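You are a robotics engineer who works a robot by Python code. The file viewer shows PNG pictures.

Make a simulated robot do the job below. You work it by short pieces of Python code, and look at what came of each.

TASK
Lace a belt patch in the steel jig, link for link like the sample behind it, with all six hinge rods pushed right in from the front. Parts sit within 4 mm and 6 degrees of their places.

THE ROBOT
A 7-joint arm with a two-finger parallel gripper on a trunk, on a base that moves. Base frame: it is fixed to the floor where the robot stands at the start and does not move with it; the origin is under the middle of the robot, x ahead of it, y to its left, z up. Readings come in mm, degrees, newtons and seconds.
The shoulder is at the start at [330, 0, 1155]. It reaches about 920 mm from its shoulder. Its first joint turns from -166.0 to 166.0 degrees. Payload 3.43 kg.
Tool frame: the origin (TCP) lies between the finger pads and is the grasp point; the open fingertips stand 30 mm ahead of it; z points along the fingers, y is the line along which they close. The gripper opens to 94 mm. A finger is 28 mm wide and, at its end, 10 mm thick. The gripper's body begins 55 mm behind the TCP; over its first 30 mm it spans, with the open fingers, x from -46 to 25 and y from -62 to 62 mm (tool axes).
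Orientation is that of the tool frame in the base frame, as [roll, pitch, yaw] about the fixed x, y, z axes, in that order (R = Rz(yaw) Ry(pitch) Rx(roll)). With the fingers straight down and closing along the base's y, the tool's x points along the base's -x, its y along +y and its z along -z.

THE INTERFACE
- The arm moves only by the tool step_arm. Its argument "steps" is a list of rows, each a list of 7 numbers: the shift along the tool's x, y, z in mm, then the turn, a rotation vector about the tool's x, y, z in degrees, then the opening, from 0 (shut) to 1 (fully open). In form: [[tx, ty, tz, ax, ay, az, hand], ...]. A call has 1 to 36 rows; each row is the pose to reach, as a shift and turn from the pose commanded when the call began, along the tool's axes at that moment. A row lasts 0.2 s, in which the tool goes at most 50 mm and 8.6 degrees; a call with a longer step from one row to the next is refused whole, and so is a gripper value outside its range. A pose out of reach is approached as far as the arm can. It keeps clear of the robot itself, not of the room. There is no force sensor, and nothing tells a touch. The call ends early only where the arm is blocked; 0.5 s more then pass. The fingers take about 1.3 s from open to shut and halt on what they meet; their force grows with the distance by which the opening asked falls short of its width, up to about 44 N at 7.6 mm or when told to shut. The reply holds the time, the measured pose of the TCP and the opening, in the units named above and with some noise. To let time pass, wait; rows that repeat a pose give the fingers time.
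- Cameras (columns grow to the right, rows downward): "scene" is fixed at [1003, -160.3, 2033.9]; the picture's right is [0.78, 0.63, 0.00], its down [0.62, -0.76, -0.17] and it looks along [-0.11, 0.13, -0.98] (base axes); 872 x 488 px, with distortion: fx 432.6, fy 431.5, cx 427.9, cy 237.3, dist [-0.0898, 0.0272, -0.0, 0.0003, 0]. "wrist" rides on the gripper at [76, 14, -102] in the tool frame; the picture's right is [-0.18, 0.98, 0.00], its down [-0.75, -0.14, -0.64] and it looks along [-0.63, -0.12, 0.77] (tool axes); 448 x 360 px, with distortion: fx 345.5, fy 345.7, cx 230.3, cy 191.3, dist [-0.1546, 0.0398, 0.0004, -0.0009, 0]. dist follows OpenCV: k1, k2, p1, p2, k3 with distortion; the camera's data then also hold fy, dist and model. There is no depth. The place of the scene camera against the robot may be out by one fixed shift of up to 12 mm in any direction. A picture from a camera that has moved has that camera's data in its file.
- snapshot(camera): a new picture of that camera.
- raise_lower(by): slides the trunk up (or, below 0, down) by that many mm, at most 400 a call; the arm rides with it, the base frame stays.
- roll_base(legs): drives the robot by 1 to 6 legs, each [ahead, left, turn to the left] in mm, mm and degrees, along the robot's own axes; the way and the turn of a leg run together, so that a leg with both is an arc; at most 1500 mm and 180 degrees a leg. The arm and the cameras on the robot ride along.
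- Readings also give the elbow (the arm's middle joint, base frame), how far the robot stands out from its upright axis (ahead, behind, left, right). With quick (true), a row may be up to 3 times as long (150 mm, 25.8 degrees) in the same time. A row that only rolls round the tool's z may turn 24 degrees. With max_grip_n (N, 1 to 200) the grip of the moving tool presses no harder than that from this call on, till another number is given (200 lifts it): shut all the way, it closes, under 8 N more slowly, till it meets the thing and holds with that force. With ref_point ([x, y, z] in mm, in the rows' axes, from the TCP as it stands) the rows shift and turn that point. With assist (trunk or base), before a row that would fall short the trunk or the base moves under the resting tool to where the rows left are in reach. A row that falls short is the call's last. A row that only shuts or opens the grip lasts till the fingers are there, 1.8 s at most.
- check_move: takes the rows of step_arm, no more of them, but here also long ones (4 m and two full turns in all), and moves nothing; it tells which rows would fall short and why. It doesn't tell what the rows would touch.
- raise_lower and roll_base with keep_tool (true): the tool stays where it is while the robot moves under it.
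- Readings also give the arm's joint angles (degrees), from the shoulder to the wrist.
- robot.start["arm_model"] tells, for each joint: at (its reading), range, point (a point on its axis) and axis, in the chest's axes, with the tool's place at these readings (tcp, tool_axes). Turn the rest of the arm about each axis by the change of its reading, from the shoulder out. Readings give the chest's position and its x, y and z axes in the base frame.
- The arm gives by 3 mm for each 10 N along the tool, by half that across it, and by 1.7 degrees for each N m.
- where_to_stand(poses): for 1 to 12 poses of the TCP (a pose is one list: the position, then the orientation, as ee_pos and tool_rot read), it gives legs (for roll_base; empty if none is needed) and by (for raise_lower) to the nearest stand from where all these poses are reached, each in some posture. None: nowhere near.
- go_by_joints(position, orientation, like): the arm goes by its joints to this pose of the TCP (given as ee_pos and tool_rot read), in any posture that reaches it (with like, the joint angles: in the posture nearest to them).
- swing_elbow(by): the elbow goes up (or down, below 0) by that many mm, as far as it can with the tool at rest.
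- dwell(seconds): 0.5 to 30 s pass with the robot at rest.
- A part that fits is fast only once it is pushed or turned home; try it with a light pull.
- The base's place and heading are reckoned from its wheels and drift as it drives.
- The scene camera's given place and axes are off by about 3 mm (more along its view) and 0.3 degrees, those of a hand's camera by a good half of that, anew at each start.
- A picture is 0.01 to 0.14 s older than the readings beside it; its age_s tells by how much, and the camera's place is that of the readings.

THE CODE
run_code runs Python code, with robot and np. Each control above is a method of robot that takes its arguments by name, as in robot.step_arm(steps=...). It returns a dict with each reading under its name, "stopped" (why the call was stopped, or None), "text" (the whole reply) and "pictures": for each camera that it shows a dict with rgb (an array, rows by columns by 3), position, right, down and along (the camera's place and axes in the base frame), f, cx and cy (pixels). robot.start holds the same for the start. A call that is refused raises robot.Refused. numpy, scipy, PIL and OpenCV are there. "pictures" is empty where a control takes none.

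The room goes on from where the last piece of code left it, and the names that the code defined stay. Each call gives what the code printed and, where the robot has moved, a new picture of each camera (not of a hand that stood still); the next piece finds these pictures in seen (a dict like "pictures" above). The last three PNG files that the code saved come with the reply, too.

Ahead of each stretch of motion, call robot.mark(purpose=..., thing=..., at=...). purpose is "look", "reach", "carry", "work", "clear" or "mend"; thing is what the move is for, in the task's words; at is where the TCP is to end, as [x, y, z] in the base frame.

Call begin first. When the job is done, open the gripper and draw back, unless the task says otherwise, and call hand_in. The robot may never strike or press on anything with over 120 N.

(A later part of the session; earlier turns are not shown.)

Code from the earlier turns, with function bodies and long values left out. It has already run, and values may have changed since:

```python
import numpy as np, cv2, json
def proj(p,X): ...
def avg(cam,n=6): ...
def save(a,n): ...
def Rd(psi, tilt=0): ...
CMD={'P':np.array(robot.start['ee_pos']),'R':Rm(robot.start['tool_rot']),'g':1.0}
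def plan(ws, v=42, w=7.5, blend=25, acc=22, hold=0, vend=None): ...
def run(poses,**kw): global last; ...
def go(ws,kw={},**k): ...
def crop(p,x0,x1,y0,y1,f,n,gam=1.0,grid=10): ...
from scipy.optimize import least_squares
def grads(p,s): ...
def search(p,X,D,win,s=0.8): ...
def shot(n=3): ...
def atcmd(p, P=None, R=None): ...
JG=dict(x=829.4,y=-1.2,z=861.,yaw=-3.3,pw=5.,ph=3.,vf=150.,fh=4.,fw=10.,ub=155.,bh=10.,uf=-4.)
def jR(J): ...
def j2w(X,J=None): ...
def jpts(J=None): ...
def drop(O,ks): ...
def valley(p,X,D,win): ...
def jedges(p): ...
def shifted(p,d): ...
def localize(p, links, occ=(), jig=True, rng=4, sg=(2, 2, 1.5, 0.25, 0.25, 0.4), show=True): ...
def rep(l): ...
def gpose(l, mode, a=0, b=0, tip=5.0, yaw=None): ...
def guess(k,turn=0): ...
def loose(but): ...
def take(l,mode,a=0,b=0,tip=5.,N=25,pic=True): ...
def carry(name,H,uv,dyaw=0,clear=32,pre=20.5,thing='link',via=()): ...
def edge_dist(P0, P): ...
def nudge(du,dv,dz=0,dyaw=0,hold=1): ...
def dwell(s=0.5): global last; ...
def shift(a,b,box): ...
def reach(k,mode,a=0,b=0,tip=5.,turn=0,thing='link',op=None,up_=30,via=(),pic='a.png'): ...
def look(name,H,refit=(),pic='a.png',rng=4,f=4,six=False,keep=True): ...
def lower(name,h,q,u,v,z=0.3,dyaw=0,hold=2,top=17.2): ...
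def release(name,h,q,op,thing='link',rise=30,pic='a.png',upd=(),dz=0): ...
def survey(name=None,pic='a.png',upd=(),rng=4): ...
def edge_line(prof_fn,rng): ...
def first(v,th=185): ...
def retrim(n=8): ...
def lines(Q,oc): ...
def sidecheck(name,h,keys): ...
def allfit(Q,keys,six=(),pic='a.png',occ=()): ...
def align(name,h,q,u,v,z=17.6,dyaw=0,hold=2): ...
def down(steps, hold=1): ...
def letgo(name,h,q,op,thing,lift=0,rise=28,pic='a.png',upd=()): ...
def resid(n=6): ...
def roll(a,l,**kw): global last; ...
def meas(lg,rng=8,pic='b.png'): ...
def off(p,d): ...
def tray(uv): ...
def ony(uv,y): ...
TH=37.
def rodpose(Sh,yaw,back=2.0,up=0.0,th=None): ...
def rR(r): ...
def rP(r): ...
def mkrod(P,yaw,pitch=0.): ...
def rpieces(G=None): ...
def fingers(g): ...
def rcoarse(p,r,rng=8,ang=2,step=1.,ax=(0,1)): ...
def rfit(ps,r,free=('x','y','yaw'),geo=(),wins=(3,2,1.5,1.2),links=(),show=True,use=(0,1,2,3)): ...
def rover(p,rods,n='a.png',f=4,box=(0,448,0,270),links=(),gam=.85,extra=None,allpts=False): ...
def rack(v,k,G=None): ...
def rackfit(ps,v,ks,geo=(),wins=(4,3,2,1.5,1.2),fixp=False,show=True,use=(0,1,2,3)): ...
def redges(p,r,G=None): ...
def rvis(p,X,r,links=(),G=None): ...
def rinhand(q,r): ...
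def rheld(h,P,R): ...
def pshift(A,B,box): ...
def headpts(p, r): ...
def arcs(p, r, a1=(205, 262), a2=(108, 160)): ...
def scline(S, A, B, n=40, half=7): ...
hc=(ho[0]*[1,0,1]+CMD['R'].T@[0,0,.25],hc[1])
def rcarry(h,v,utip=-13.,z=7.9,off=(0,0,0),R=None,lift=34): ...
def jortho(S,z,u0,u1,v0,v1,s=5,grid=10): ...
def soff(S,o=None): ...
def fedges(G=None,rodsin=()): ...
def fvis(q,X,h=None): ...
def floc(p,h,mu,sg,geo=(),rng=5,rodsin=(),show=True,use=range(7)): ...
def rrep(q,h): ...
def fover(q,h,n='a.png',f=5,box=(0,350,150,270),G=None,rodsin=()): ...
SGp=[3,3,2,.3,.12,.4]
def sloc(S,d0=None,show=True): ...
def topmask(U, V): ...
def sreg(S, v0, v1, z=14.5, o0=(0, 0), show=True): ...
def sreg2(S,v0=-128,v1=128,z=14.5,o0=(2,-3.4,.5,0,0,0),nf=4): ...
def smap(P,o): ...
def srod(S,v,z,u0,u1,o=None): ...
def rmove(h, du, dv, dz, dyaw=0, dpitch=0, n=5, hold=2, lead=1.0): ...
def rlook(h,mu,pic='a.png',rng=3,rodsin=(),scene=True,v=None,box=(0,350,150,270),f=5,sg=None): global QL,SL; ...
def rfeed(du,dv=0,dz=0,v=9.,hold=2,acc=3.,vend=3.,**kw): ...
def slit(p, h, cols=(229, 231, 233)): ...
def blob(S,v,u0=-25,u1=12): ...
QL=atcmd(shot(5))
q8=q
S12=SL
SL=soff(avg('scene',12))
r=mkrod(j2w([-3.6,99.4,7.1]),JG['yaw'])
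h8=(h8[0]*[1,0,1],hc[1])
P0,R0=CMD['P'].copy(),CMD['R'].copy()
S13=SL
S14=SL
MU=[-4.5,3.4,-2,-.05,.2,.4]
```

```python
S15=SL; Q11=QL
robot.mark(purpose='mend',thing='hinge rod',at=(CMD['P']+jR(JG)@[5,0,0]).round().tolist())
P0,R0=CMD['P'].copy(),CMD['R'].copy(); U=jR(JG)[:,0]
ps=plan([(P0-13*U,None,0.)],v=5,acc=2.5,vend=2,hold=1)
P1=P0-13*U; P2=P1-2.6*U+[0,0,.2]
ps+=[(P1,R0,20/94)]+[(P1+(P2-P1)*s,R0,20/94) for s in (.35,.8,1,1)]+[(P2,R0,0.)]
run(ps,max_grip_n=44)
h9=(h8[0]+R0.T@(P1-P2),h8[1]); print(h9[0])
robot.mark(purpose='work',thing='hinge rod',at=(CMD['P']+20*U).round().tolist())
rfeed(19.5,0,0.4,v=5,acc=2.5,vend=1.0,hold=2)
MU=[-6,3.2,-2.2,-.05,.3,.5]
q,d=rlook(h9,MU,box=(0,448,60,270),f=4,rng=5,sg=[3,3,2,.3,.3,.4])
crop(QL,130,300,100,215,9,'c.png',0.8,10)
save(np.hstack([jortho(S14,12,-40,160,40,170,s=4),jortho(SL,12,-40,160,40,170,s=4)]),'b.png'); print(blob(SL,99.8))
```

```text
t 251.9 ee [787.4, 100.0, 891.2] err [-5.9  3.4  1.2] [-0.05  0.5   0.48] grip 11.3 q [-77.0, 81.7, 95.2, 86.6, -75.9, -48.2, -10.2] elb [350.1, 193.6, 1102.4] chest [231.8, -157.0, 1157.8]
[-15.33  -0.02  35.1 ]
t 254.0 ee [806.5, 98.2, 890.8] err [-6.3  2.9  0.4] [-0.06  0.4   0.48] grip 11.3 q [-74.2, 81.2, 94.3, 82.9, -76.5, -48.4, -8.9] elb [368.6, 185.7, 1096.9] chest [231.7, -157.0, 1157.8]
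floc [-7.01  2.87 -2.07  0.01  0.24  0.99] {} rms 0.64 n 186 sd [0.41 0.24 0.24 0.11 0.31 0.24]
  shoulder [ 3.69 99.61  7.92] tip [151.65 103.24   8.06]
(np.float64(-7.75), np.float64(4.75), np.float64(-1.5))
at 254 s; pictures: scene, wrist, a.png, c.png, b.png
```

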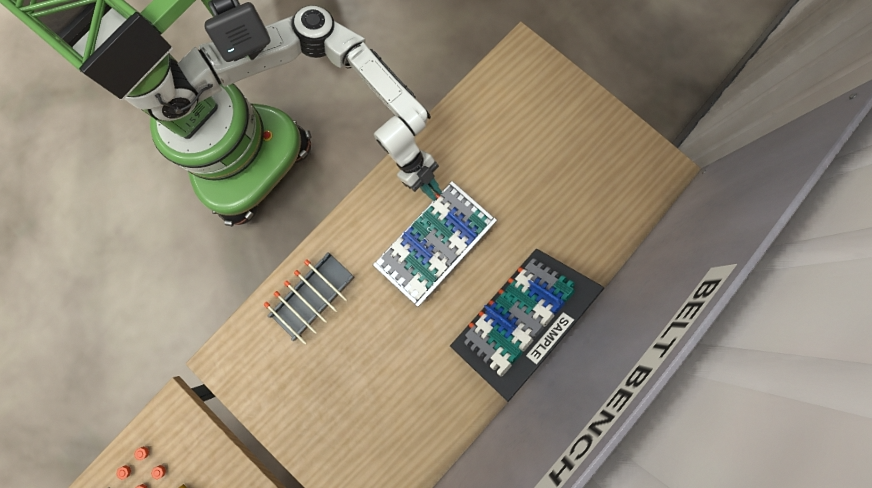

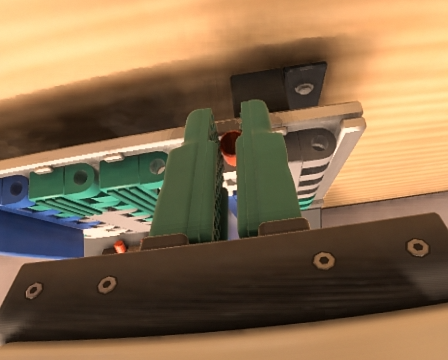

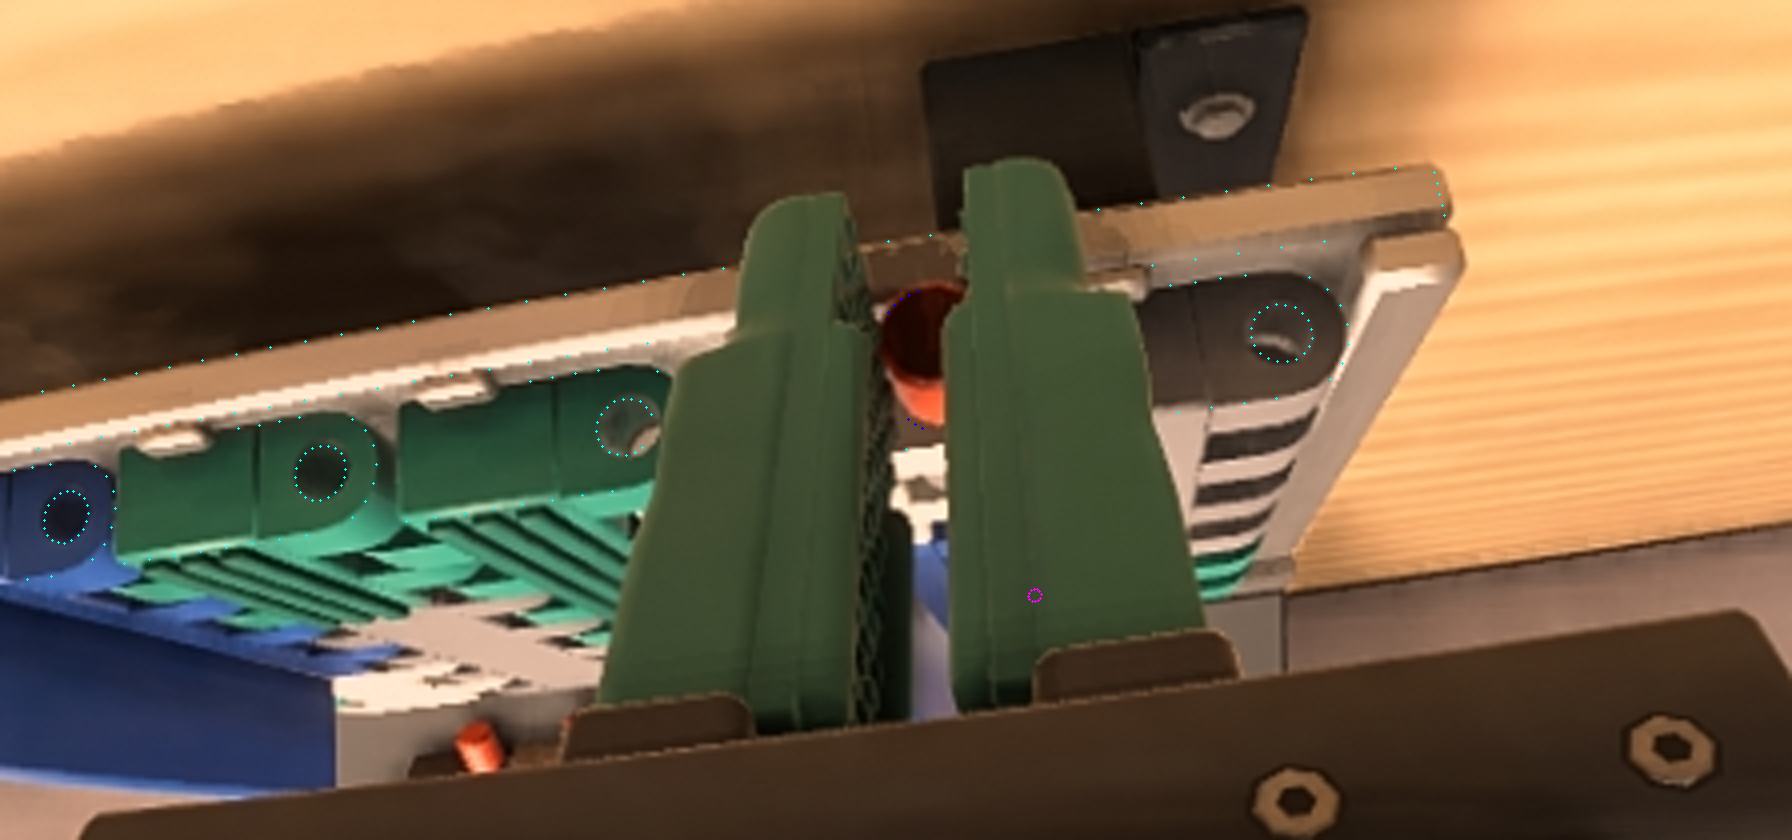

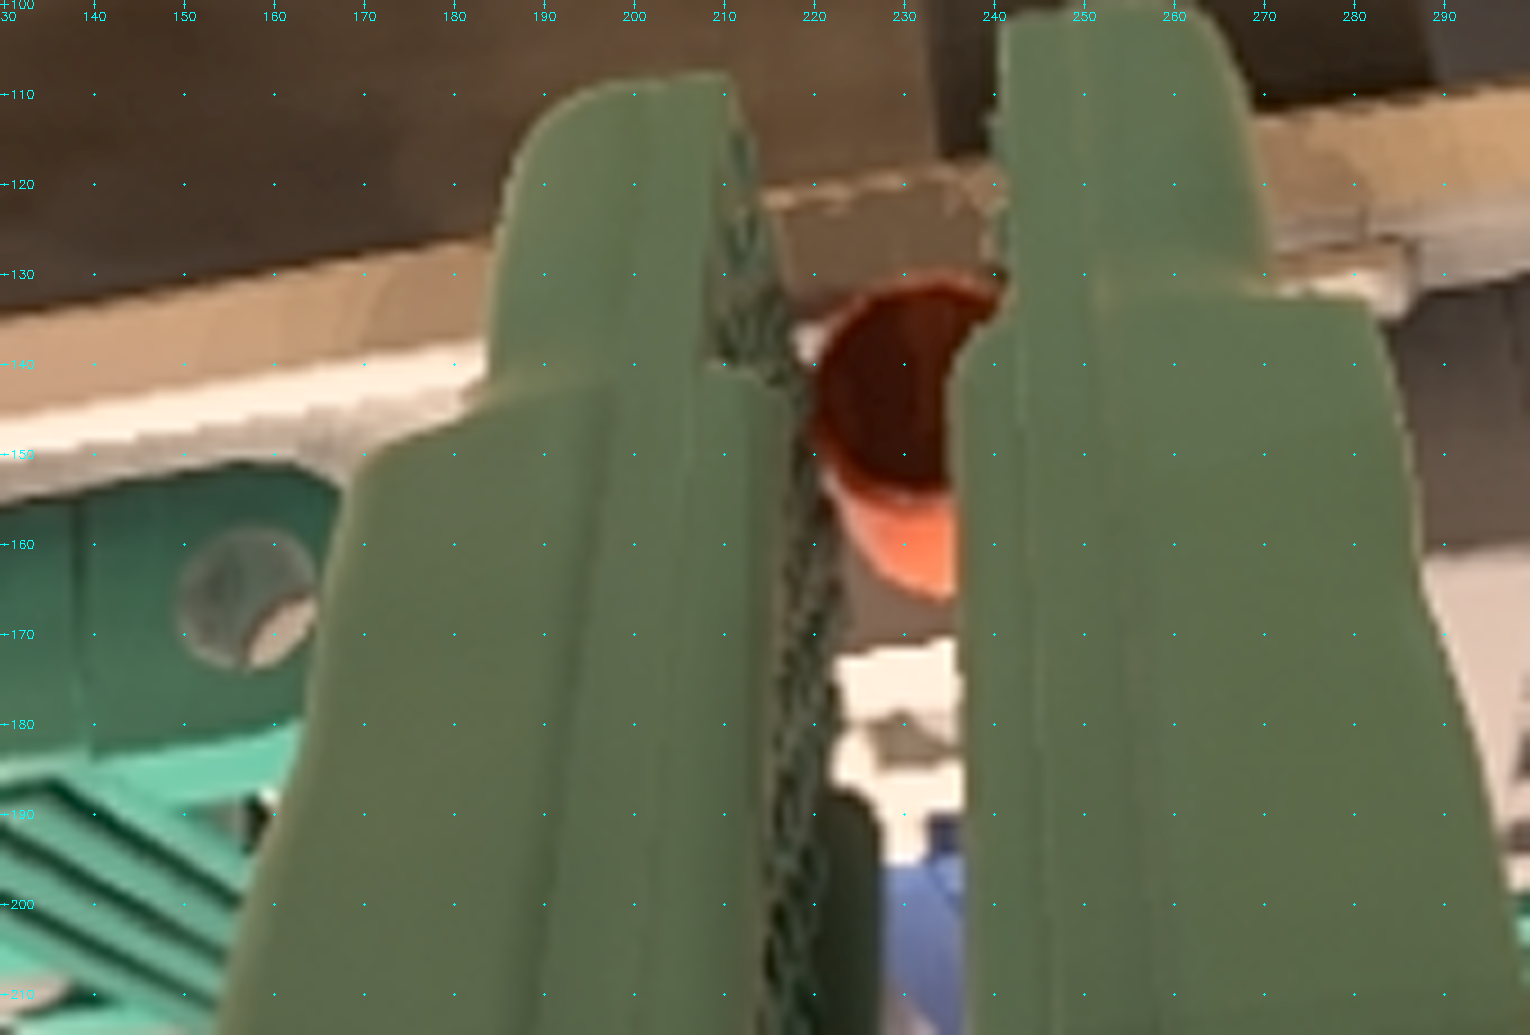

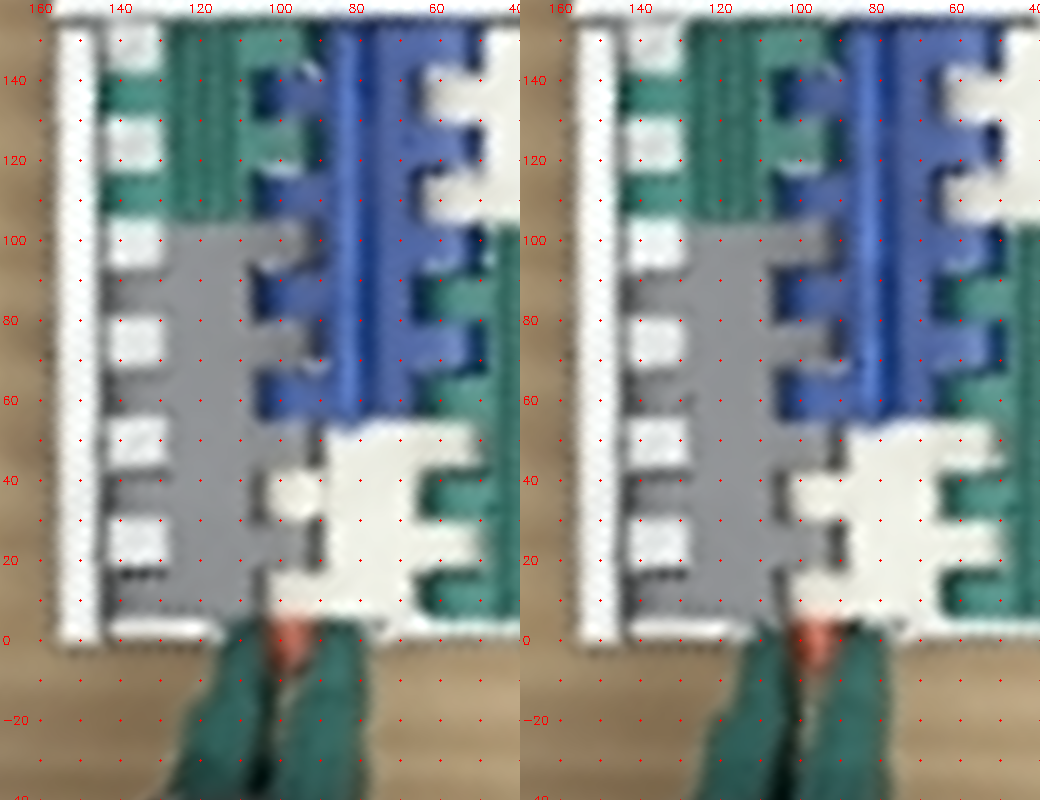

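```python
S16=SL
rfeed(8.5,0,-0.3,v=2.,acc=1.0,vend=1.0,hold=3)
MU=[-13,3.8,-2,-.05,1.,.4]
q,d=rlook(h9,MU,box=(0,448,60,270),f=4,rng=5,sg=[3,3,2,.3,.3,.4])
crop(QL,130,300,100,215,9,'c.png',0.8,10)
save(np.hstack([jortho(S14,12,-40,160,40,170,s=4),jortho(SL,12,-40,160,40,170,s=4)]),'b.png'); print(blob(SL,99.8))
```

```text
t 256.1 ee [808.2, 99.6, 890.8] err [-13.    4.9   0.7] [-0.09  1.41  0.42] grip 11.3 q [-73.5, 81.3, 94.1, 81.8, -77.2, -49.5, -8.2] elb [369.4, 184.7, 1098.0] chest [230.8, -156.8, 1156.6]
floc [-13.6    4.65  -1.78  -0.06   1.     0.56] {} rms 0.67 n 193 sd [0.33 0.21 0.21 0.1  0.29 0.2 ]
  shoulder [  5.26 100.66   7.46] tip [153.22 103.16   5.64]
(np.float64(-7.0), np.float64(5.25), np.float64(-0.875))
at 256 s; pictures: scene, wrist, a.png, c.png, b.png
```

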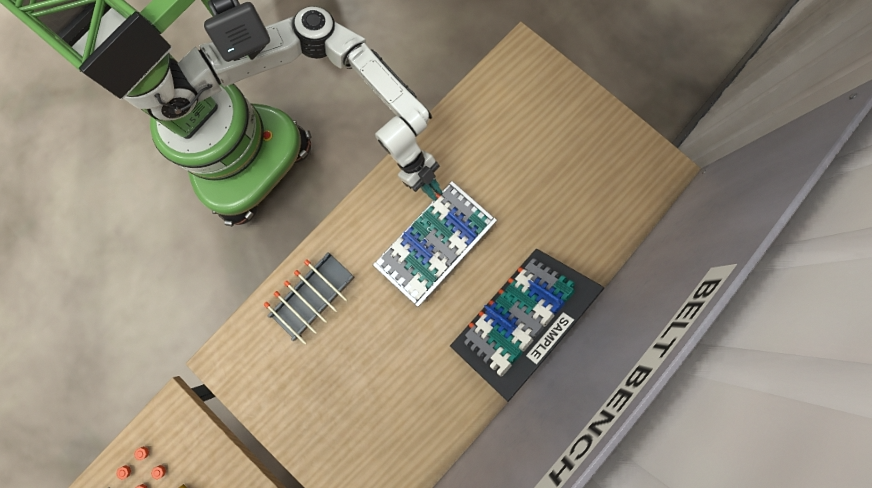

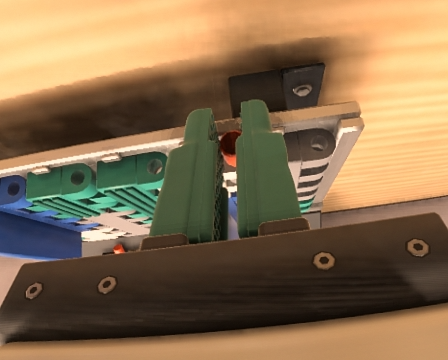

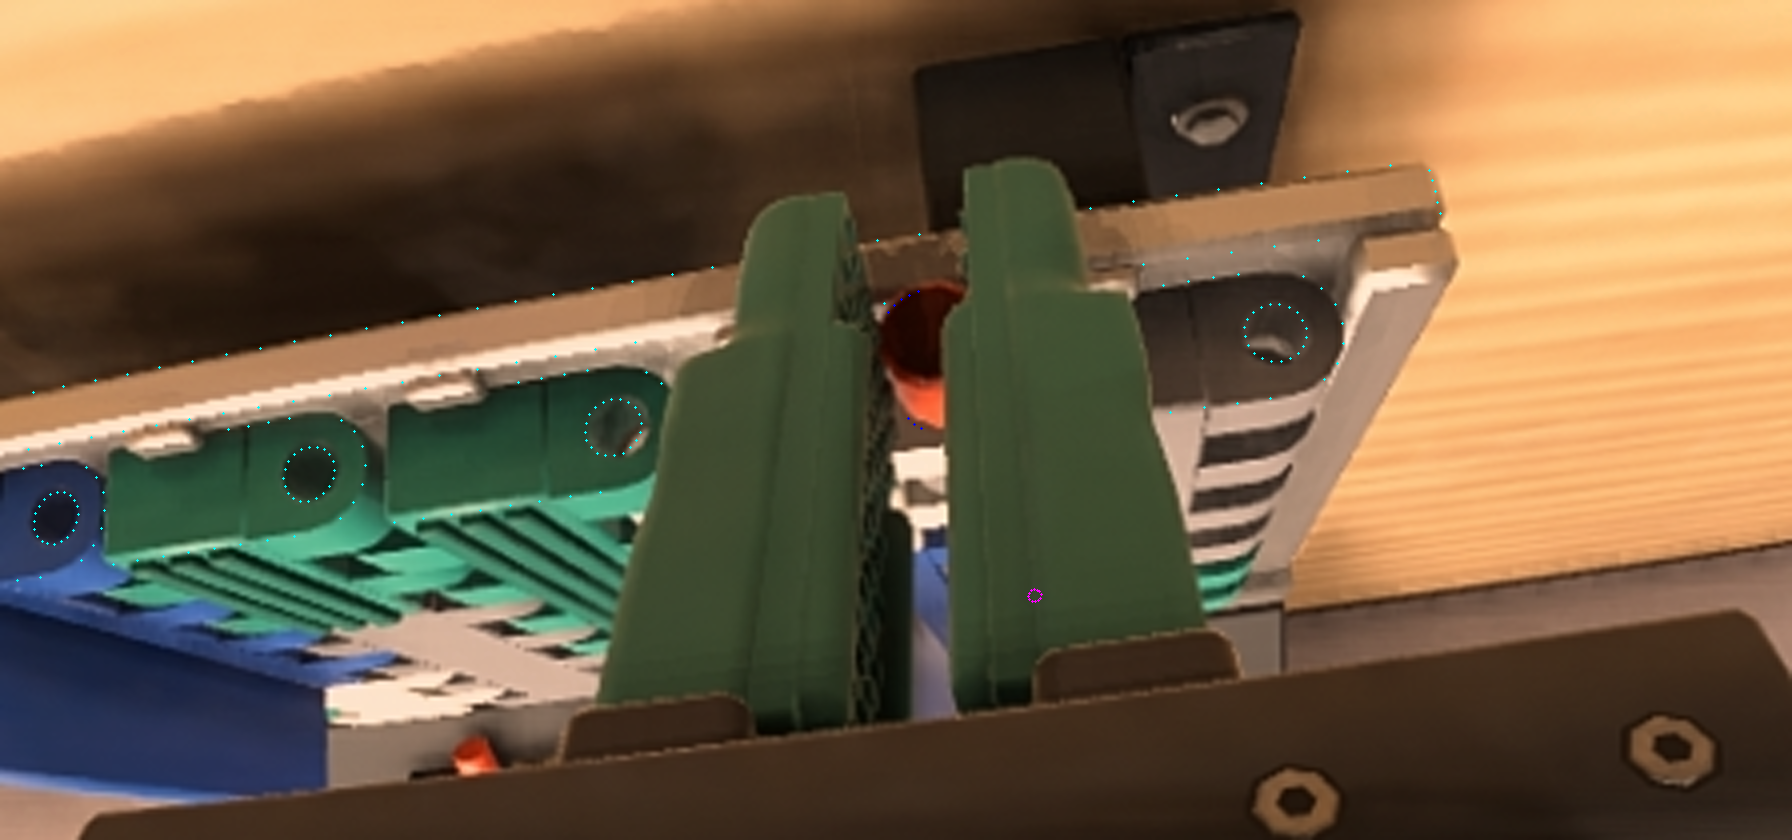

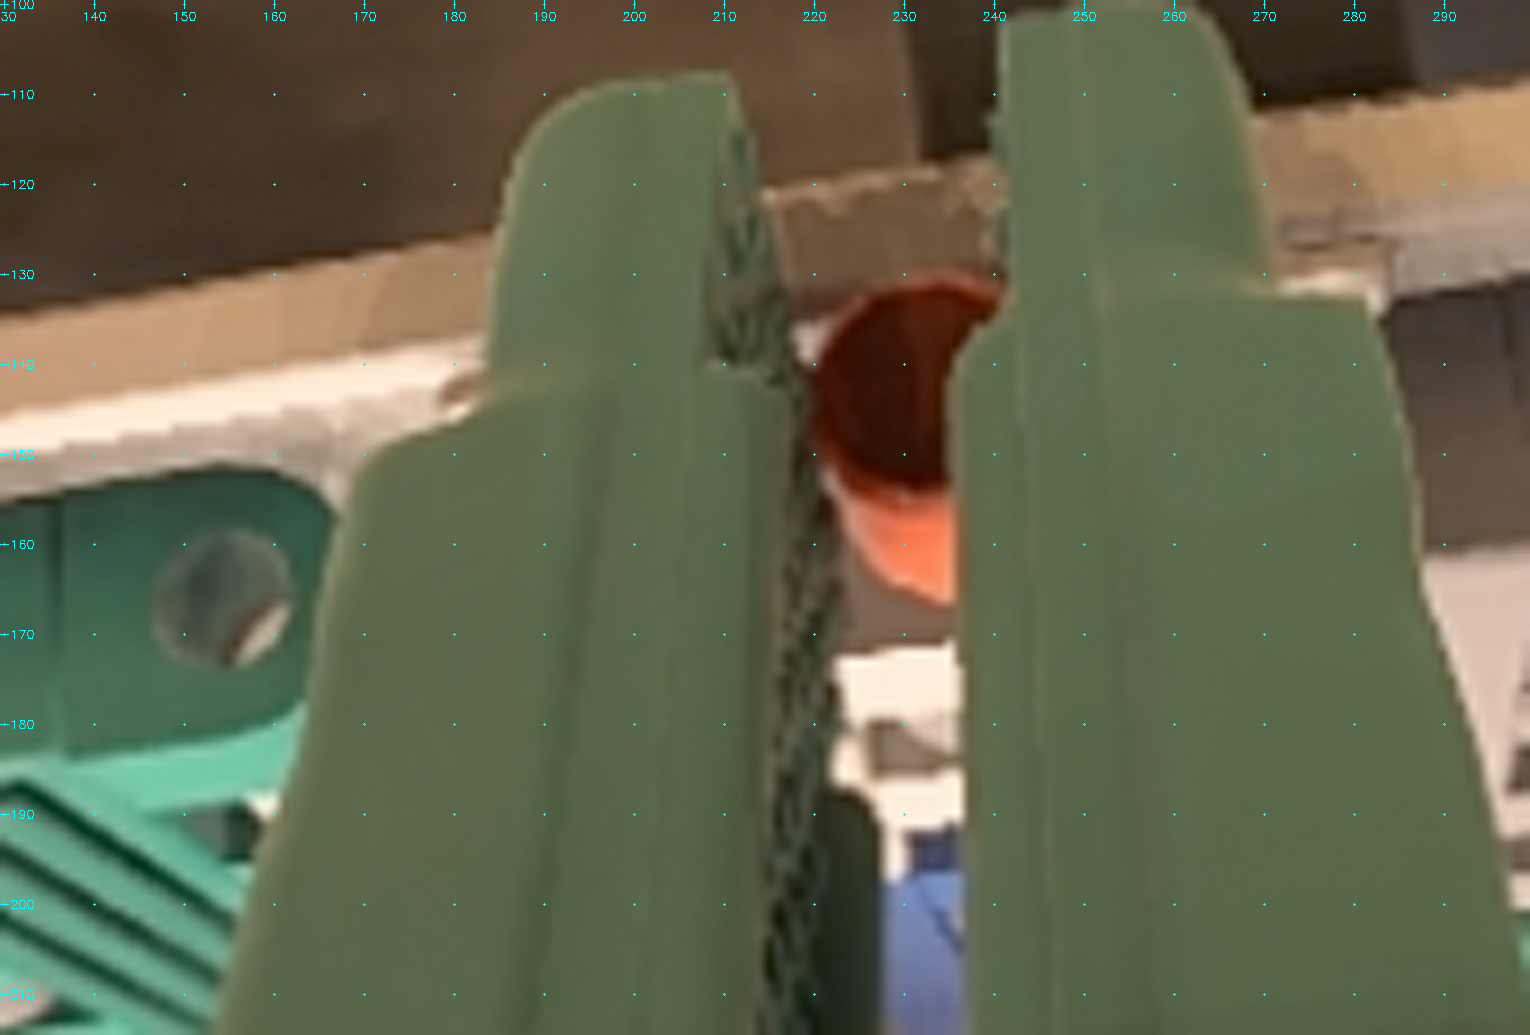

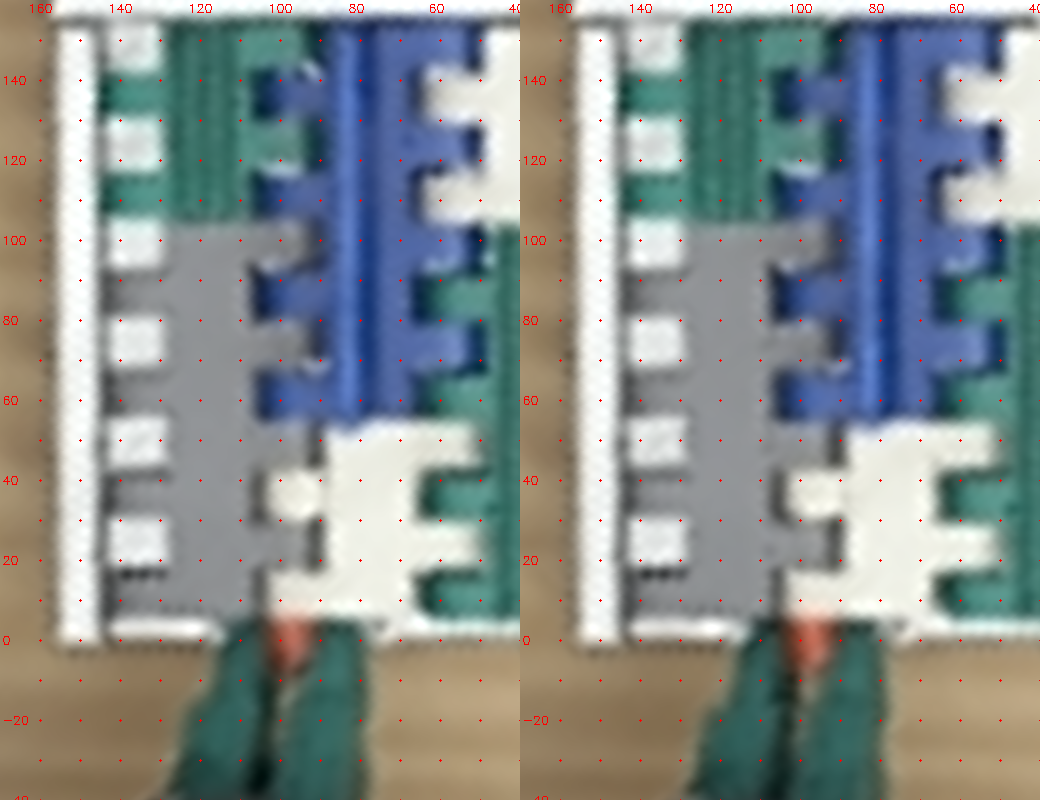

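```python
S17=SL; Q12=QL
rfeed(-12,0,0.2,v=3.,acc=2,vend=1.0,hold=2)
MU=[-5.5,3.2,-2.2,-.05,.2,.6]
q,d=rlook(h9,MU,box=(0,448,60,270),f=4,rng=5,sg=[3,3,2,.3,.3,.4],pic=None)
crop(QL,130,300,100,215,9,'c.png',0.8,10)
save(np.hstack([jortho(S17,12,-40,160,40,170,s=4),jortho(SL,12,-40,160,40,170,s=4)]),'b.png'); print(blob(SL,99.8))
```

```text
t 258.0 ee [804.1, 100.4, 890.6] err [-5.2  4.9  0.3] [-0.06  0.4   0.48] grip 11.3 q [-74.4, 81.8, 94.8, 83.3, -77.0, -48.0, -9.1] elb [366.0, 186.7, 1100.4] chest [230.6, -156.2, 1155.5]
floc [-5.04  2.65 -2.56 -0.08  0.11  0.74] {} rms 0.63 n 188 sd [0.35 0.23 0.24 0.1  0.33 0.21]
  shoulder [ 2.22 99.34  7.39] tip [150.19 102.33   7.87]
(np.float64(-10.75), np.float64(3.25), np.float64(-3.75))
at 258 s; pictures: scene, wrist, c.png, b.png
```

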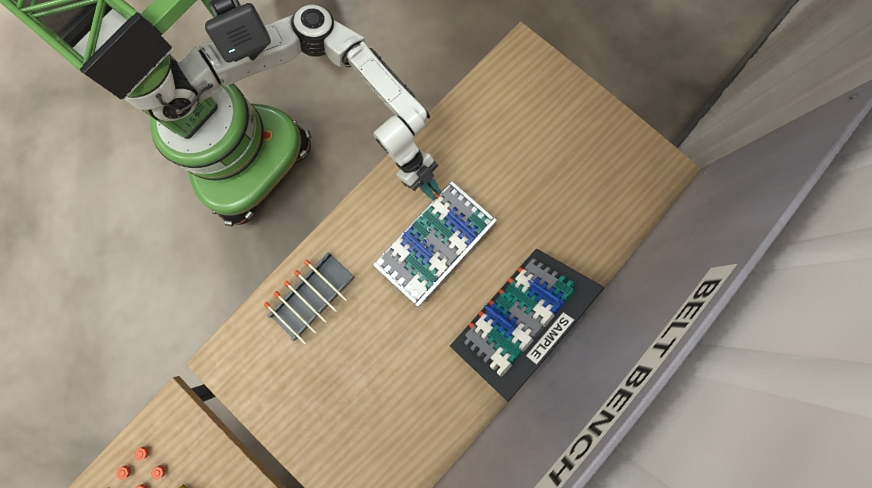

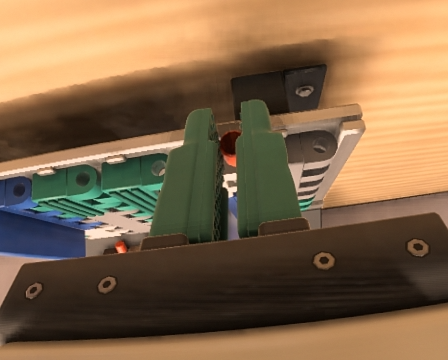

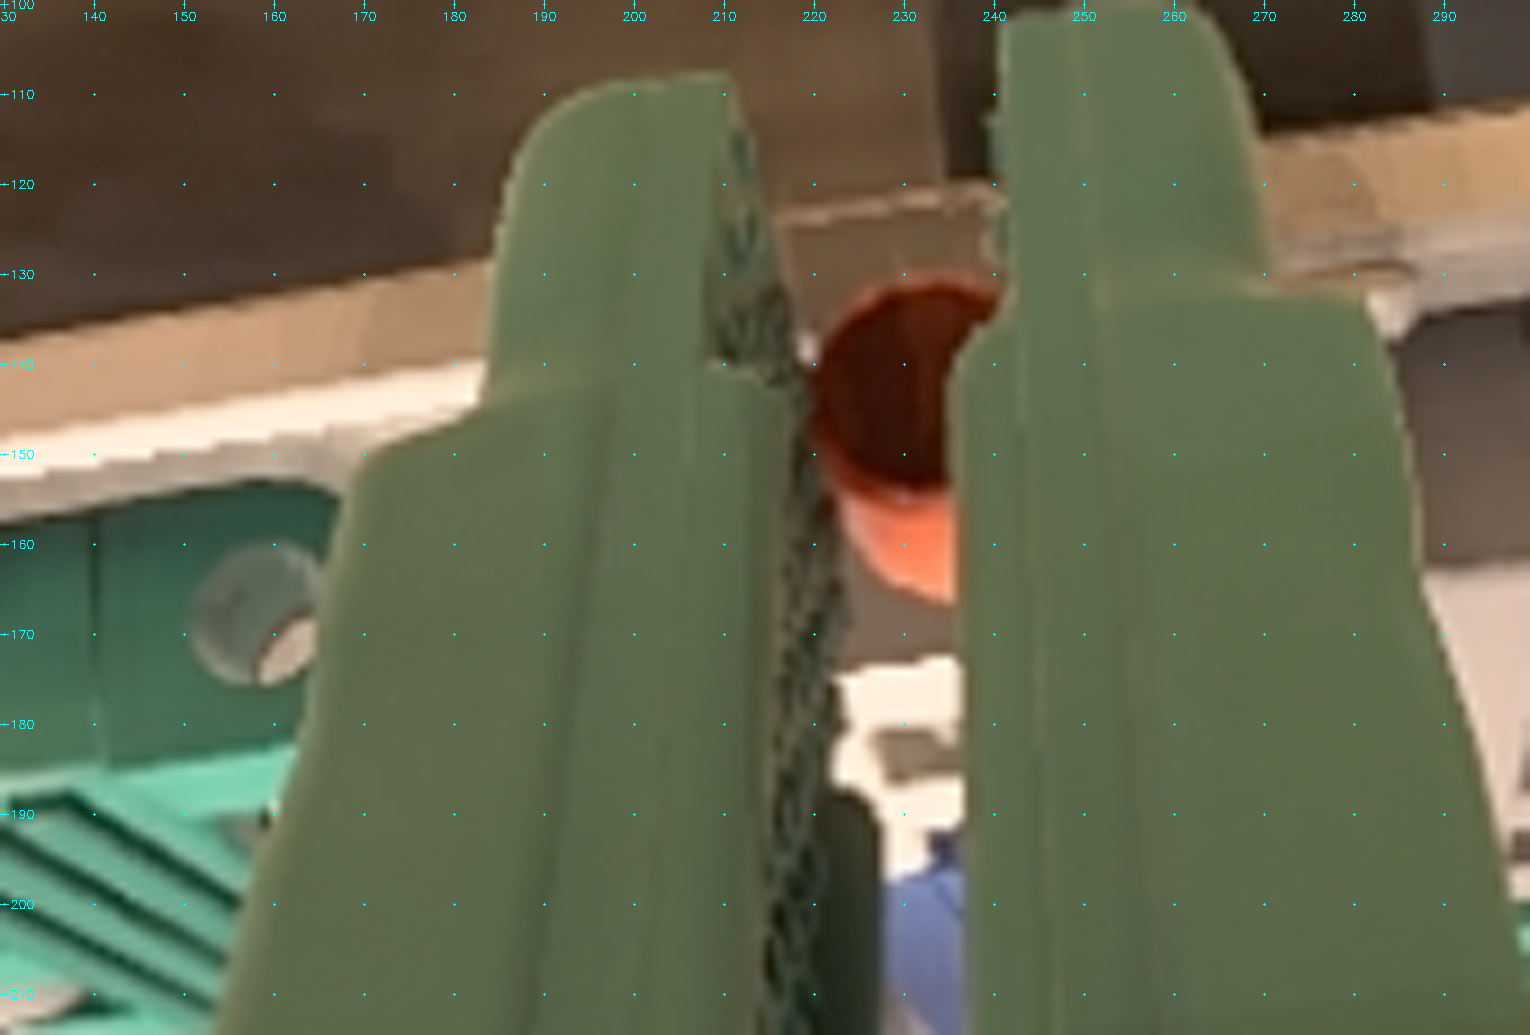

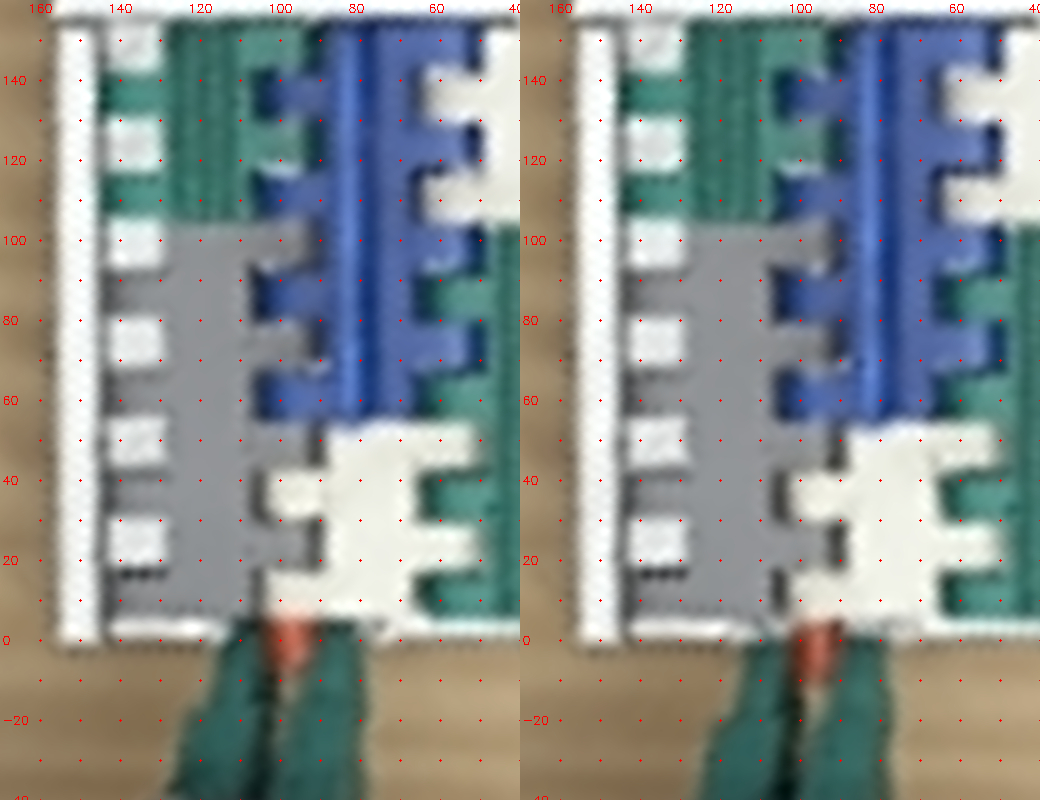

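```python
U=jR(JG)[:,0]; V=jR(JG)[:,1]
rfeed(4.3,0,0,v=1.5,acc=1.0,vend=1.0,hold=1)
SL=soff(avg('scene',8)); print(blob(SL,99.8))
def rletgo(op=22,back=16,up=14,hold=1):
    P0,R0=CMD['P'].copy(),CMD['R'].copy(); P=P0-back*U+[0,0,up]
    robot.mark(purpose='clear',thing='hinge rod',at=P.round().tolist())
    sv=dict(CMD); CMD['g']=op/94; ps=plan([(P,R0,32/94)],v=14,acc=6,hold=hold); CMD.update(sv)
    return run([(P0,R0,op/94)]+ps)
rletgo()
QL=atcmd(shot(5)); q,d,G=floc(QL,None,[-5.3,2.9,-2,-.05,.3,.5],SGp,rng=3,rodsin=(1,))
SL=soff(avg('scene',10)); print(blob(SL,99.8))
crop(QL,130,340,70,210,8,'c.png',0.8,10)
save(jortho(SL,12,-40,160,-165,165,s=4),'b.png')
```

```text
t 259.3 ee [806.9, 100.2, 890.1] err [-6.7  5.  -0.2] [-0.05  0.6   0.38] grip 11.3 q [-74.0, 81.7, 94.7, 82.7, -77.2, -48.2, -8.8] elb [371.2, 186.3, 1098.7] chest [230.4, -156.1, 1155.6]
(np.float64(-7.25), np.float64(5.0), np.float64(-1.125))
t 261.4 ee [792.5, 101.2, 904.2] err [-5.1  4.9 -0.1] [0.25 0.19 0.42] grip 32.4 q [-76.8, 80.2, 91.4, 86.7, -74.5, -51.7, -9.3] elb [348.1, 191.2, 1091.6] chest [230.2, -156.4, 1157.4]
floc [-5.21  2.37 -2.75  0.28  0.31  0.62] {} rms 0.64 n 178 sd [0.38 0.39 0.21 0.14 0.12 0.27]
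(np.float64(-10.0), np.float64(4.25), np.float64(-2.875))
at 261 s; pictures: scene, wrist, c.png, b.png
```

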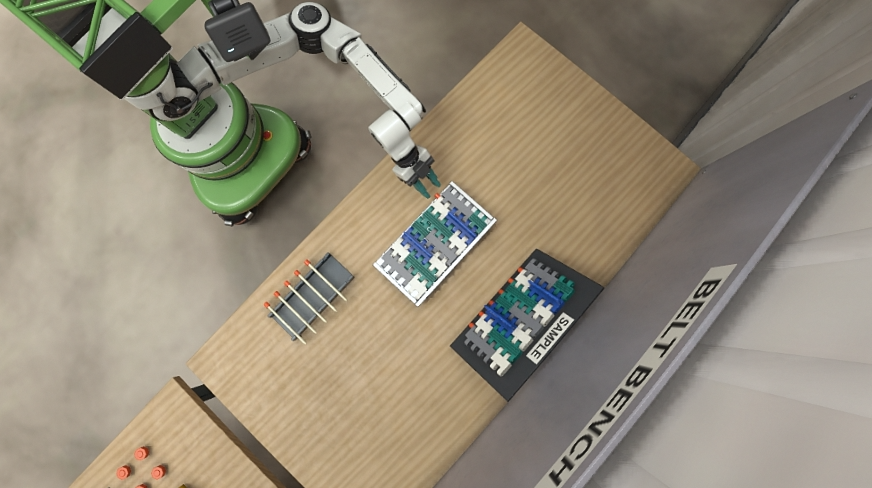

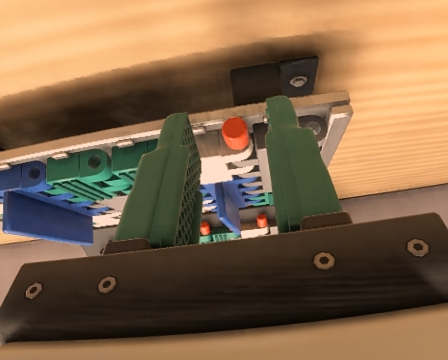

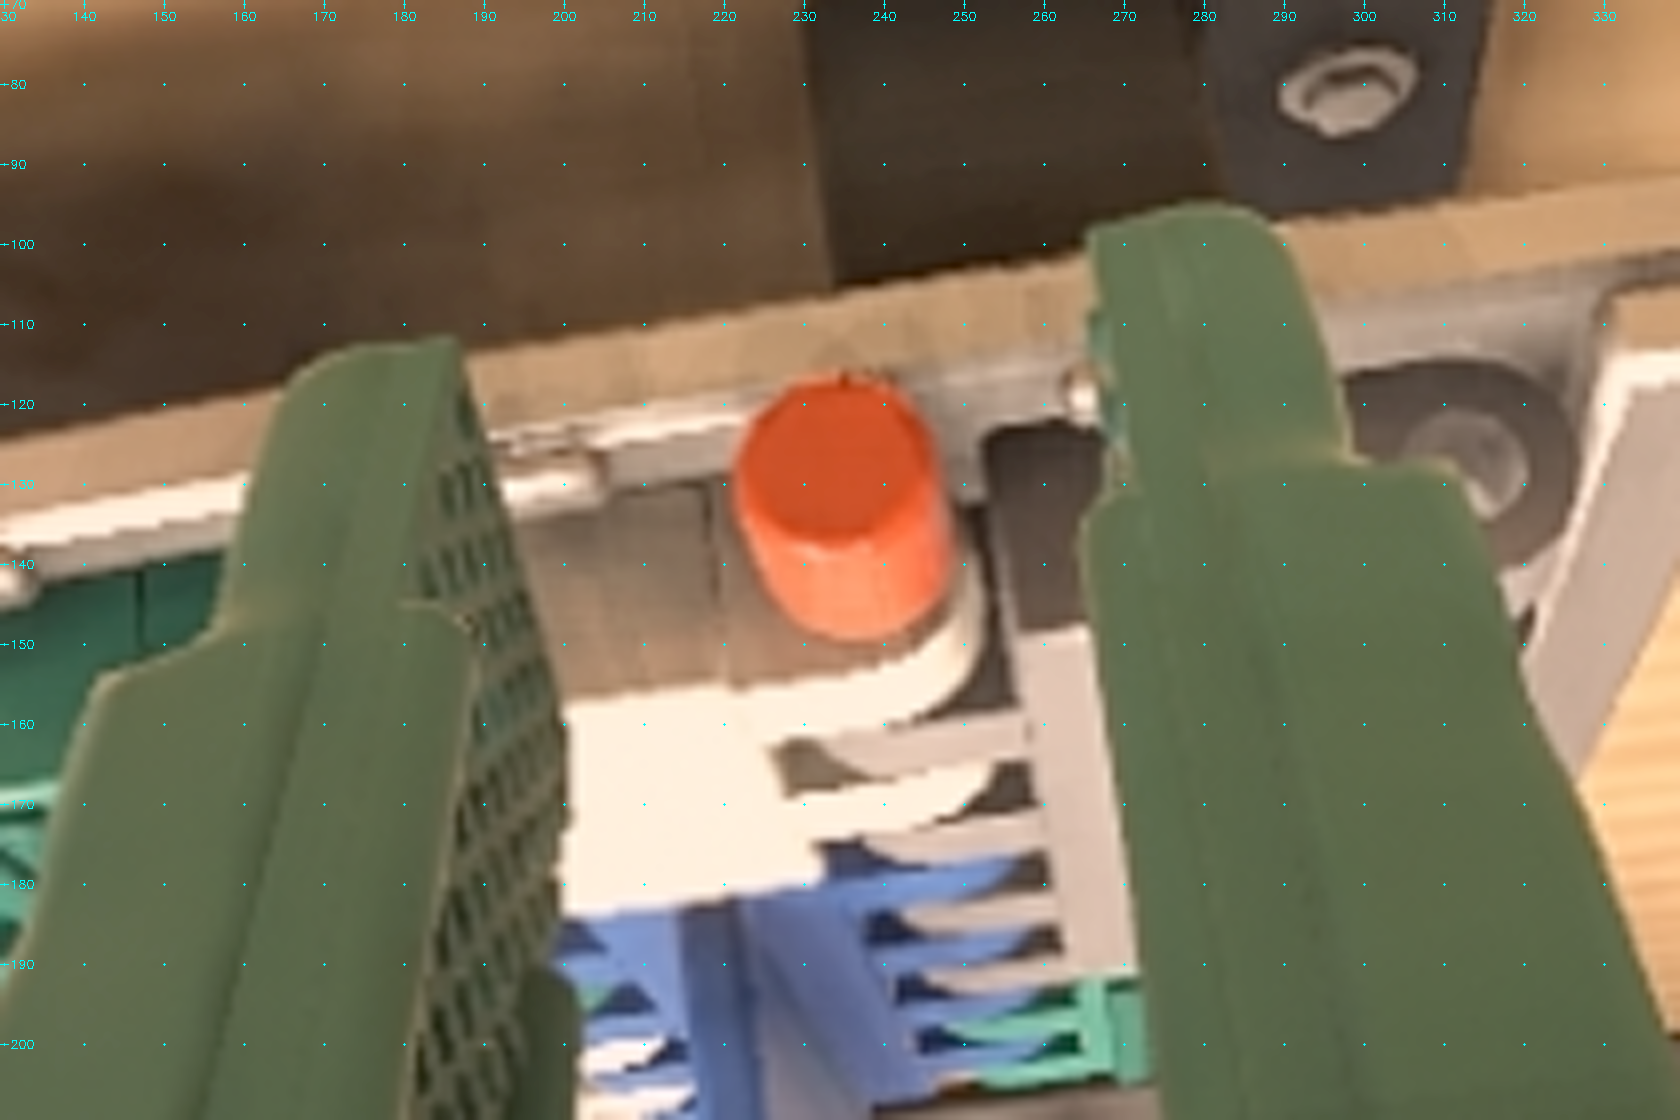

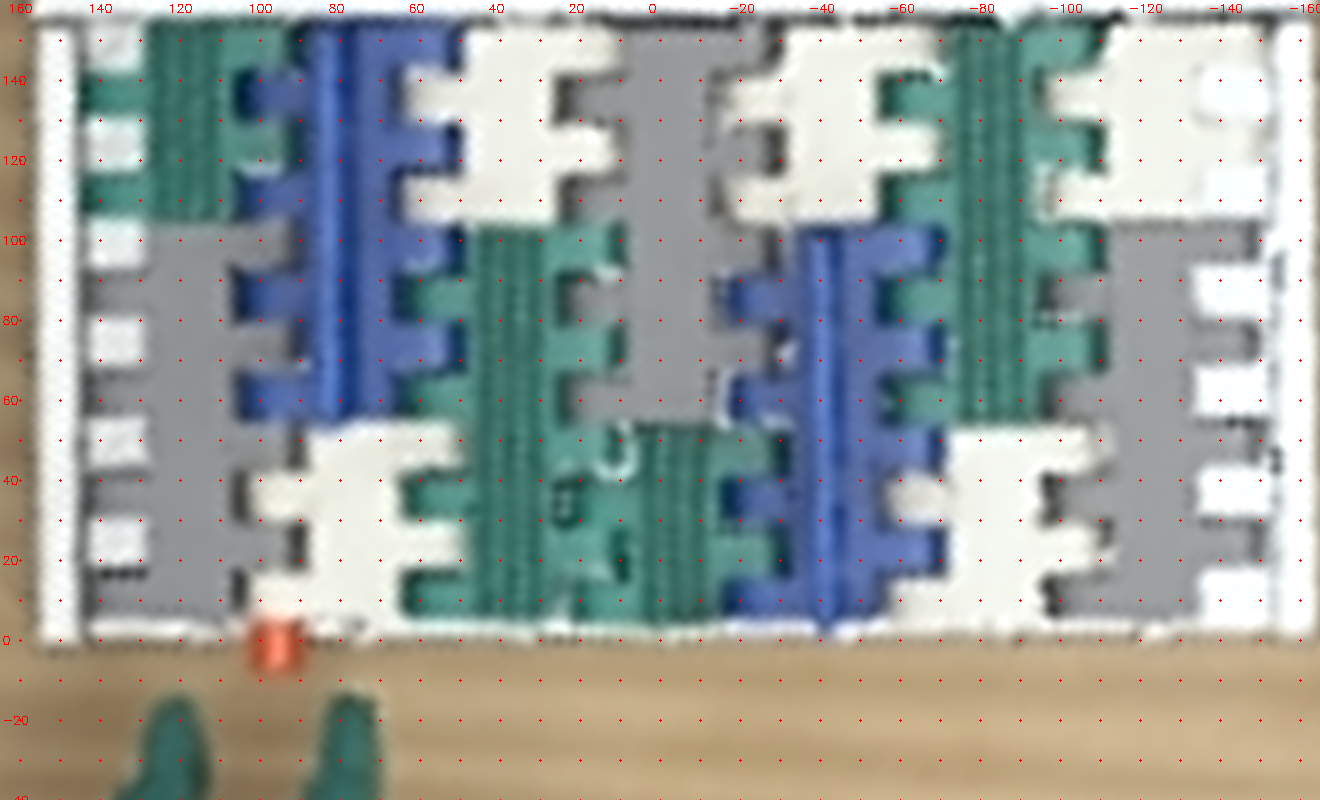

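```python
HS=np.array([-15.5,0,33.8]); VR=np.array([679.07,-235.2,845.58,-4.4,-0.32])
def rgrasp(r,yaw=None):
    R=Rd(r['yaw'] if yaw is None else yaw,TH); return rP(r)-R@HS,R
def rackloc(Q,k,v0,rng=4):
    # rod k and those right of it; depth is kept unless three or more rods are seen
    grads(Q,1.3); r=rack(v0,k); rc=rcoarse(Q,r,rng=rng,ang=.5,step=.5,ax=(1,2)); v=np.array(v0,float); v[:3]+=rP(rc)-rP(r)
    n=np.array([-np.sin(np.radians(v[3])),np.cos(np.radians(v[3])),0]); w=np.r_[v[:3]-40*k*n,v[3:]]; w0=w.copy()
    for win in (3,2,1.5,1.2):
        obs=[]
        for j in range(6-k):
            rr=rack(w,j); X,D,kk=redges(Q,rr); ok=rvis(Q,X,rr)&(kk<4)
            if ok.sum()>3: obs.append((j,ok)+search(Q,X[ok],D[ok],win))
        def res(u): return np.concatenate([((proj(Q,redges(Q,rack(u,j))[0][ok])-t)*nr).sum(1)*ww for j,ok,t,nr,ww in obs]+[[(u[0]-w0[0])/.8,(u[4]-w0[4])/.15]])
        s=least_squares(res,w,loss='cauchy',f_scale=max(.4,win/4),max_nfev=15); w=s.x
    sd=np.sqrt(np.diag(np.linalg.pinv(s.jac.T@s.jac)))*.8; print('rod',k,w.round(2),'prior',rP(r).round(2),'sd',sd.round(2))
    return w
def rreach(k,v0):
    r=rack(v0,k); P,R=rgrasp(r); robot.mark(purpose='reach',thing='hinge rod',at=P.round().tolist())
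    P0=CMD['P'].copy(); g=32/94
    go([(P+[-14,30,30],R,g),(P+[-6,0,11],R,g)],hold=2,vend=11,blend=30)
    Q=atcmd(shot(5)); w=rackloc(Q,k,v0); rover(Q,[rack(w,j) for j in range(6-k)],f=4,box=(0,340,80,250),allpts=True); return w
def rtake(k,w):
    r=rack(w,0); P,R=rgrasp(r); print('to',(P-CMD['P']).round(2))
    go([(P,R)],v=7,acc=4,hold=2)
    Q=atcmd(shot(5)); n=np.array([-np.sin(np.radians(w[3])),np.cos(np.radians(w[3])),0])
    w2=rackloc(Q,k,np.r_[w[:3]+40*k*n,w[3:]],rng=1.5); h=rinhand(Q,rack(w2,0)); print('in hand',h[0].round(2),'yaw in hand %.2f'%np.degrees(h[1][1]),'pitch %.2f'%w2[4])
    rover(Q,[rack(w2,j) for j in range(6-k)],f=4,box=(0,340,80,250),allpts=True); return Q,w2,h
w=rreach(1,VR)
```

```text
t 264.5 ee [635.1, -269.2, 875.9] err [-2.3  3.4  1.7] [-0.06  0.3   0.54] grip 32.4 q [-46.5, 70.3, 93.8, 132.2, -36.5, -93.0, -76.6] elb [497.5, 70.7, 1030.9] chest [230.2, -156.5, 1157.7]
rod 1 [ 677.18 -275.71  845.31   -4.51   -0.4 ] prior [ 676.   -275.08  845.58] sd [0.15 0.07 0.07 0.07 0.08]
at 265 s; pictures: scene, wrist, a.png
```

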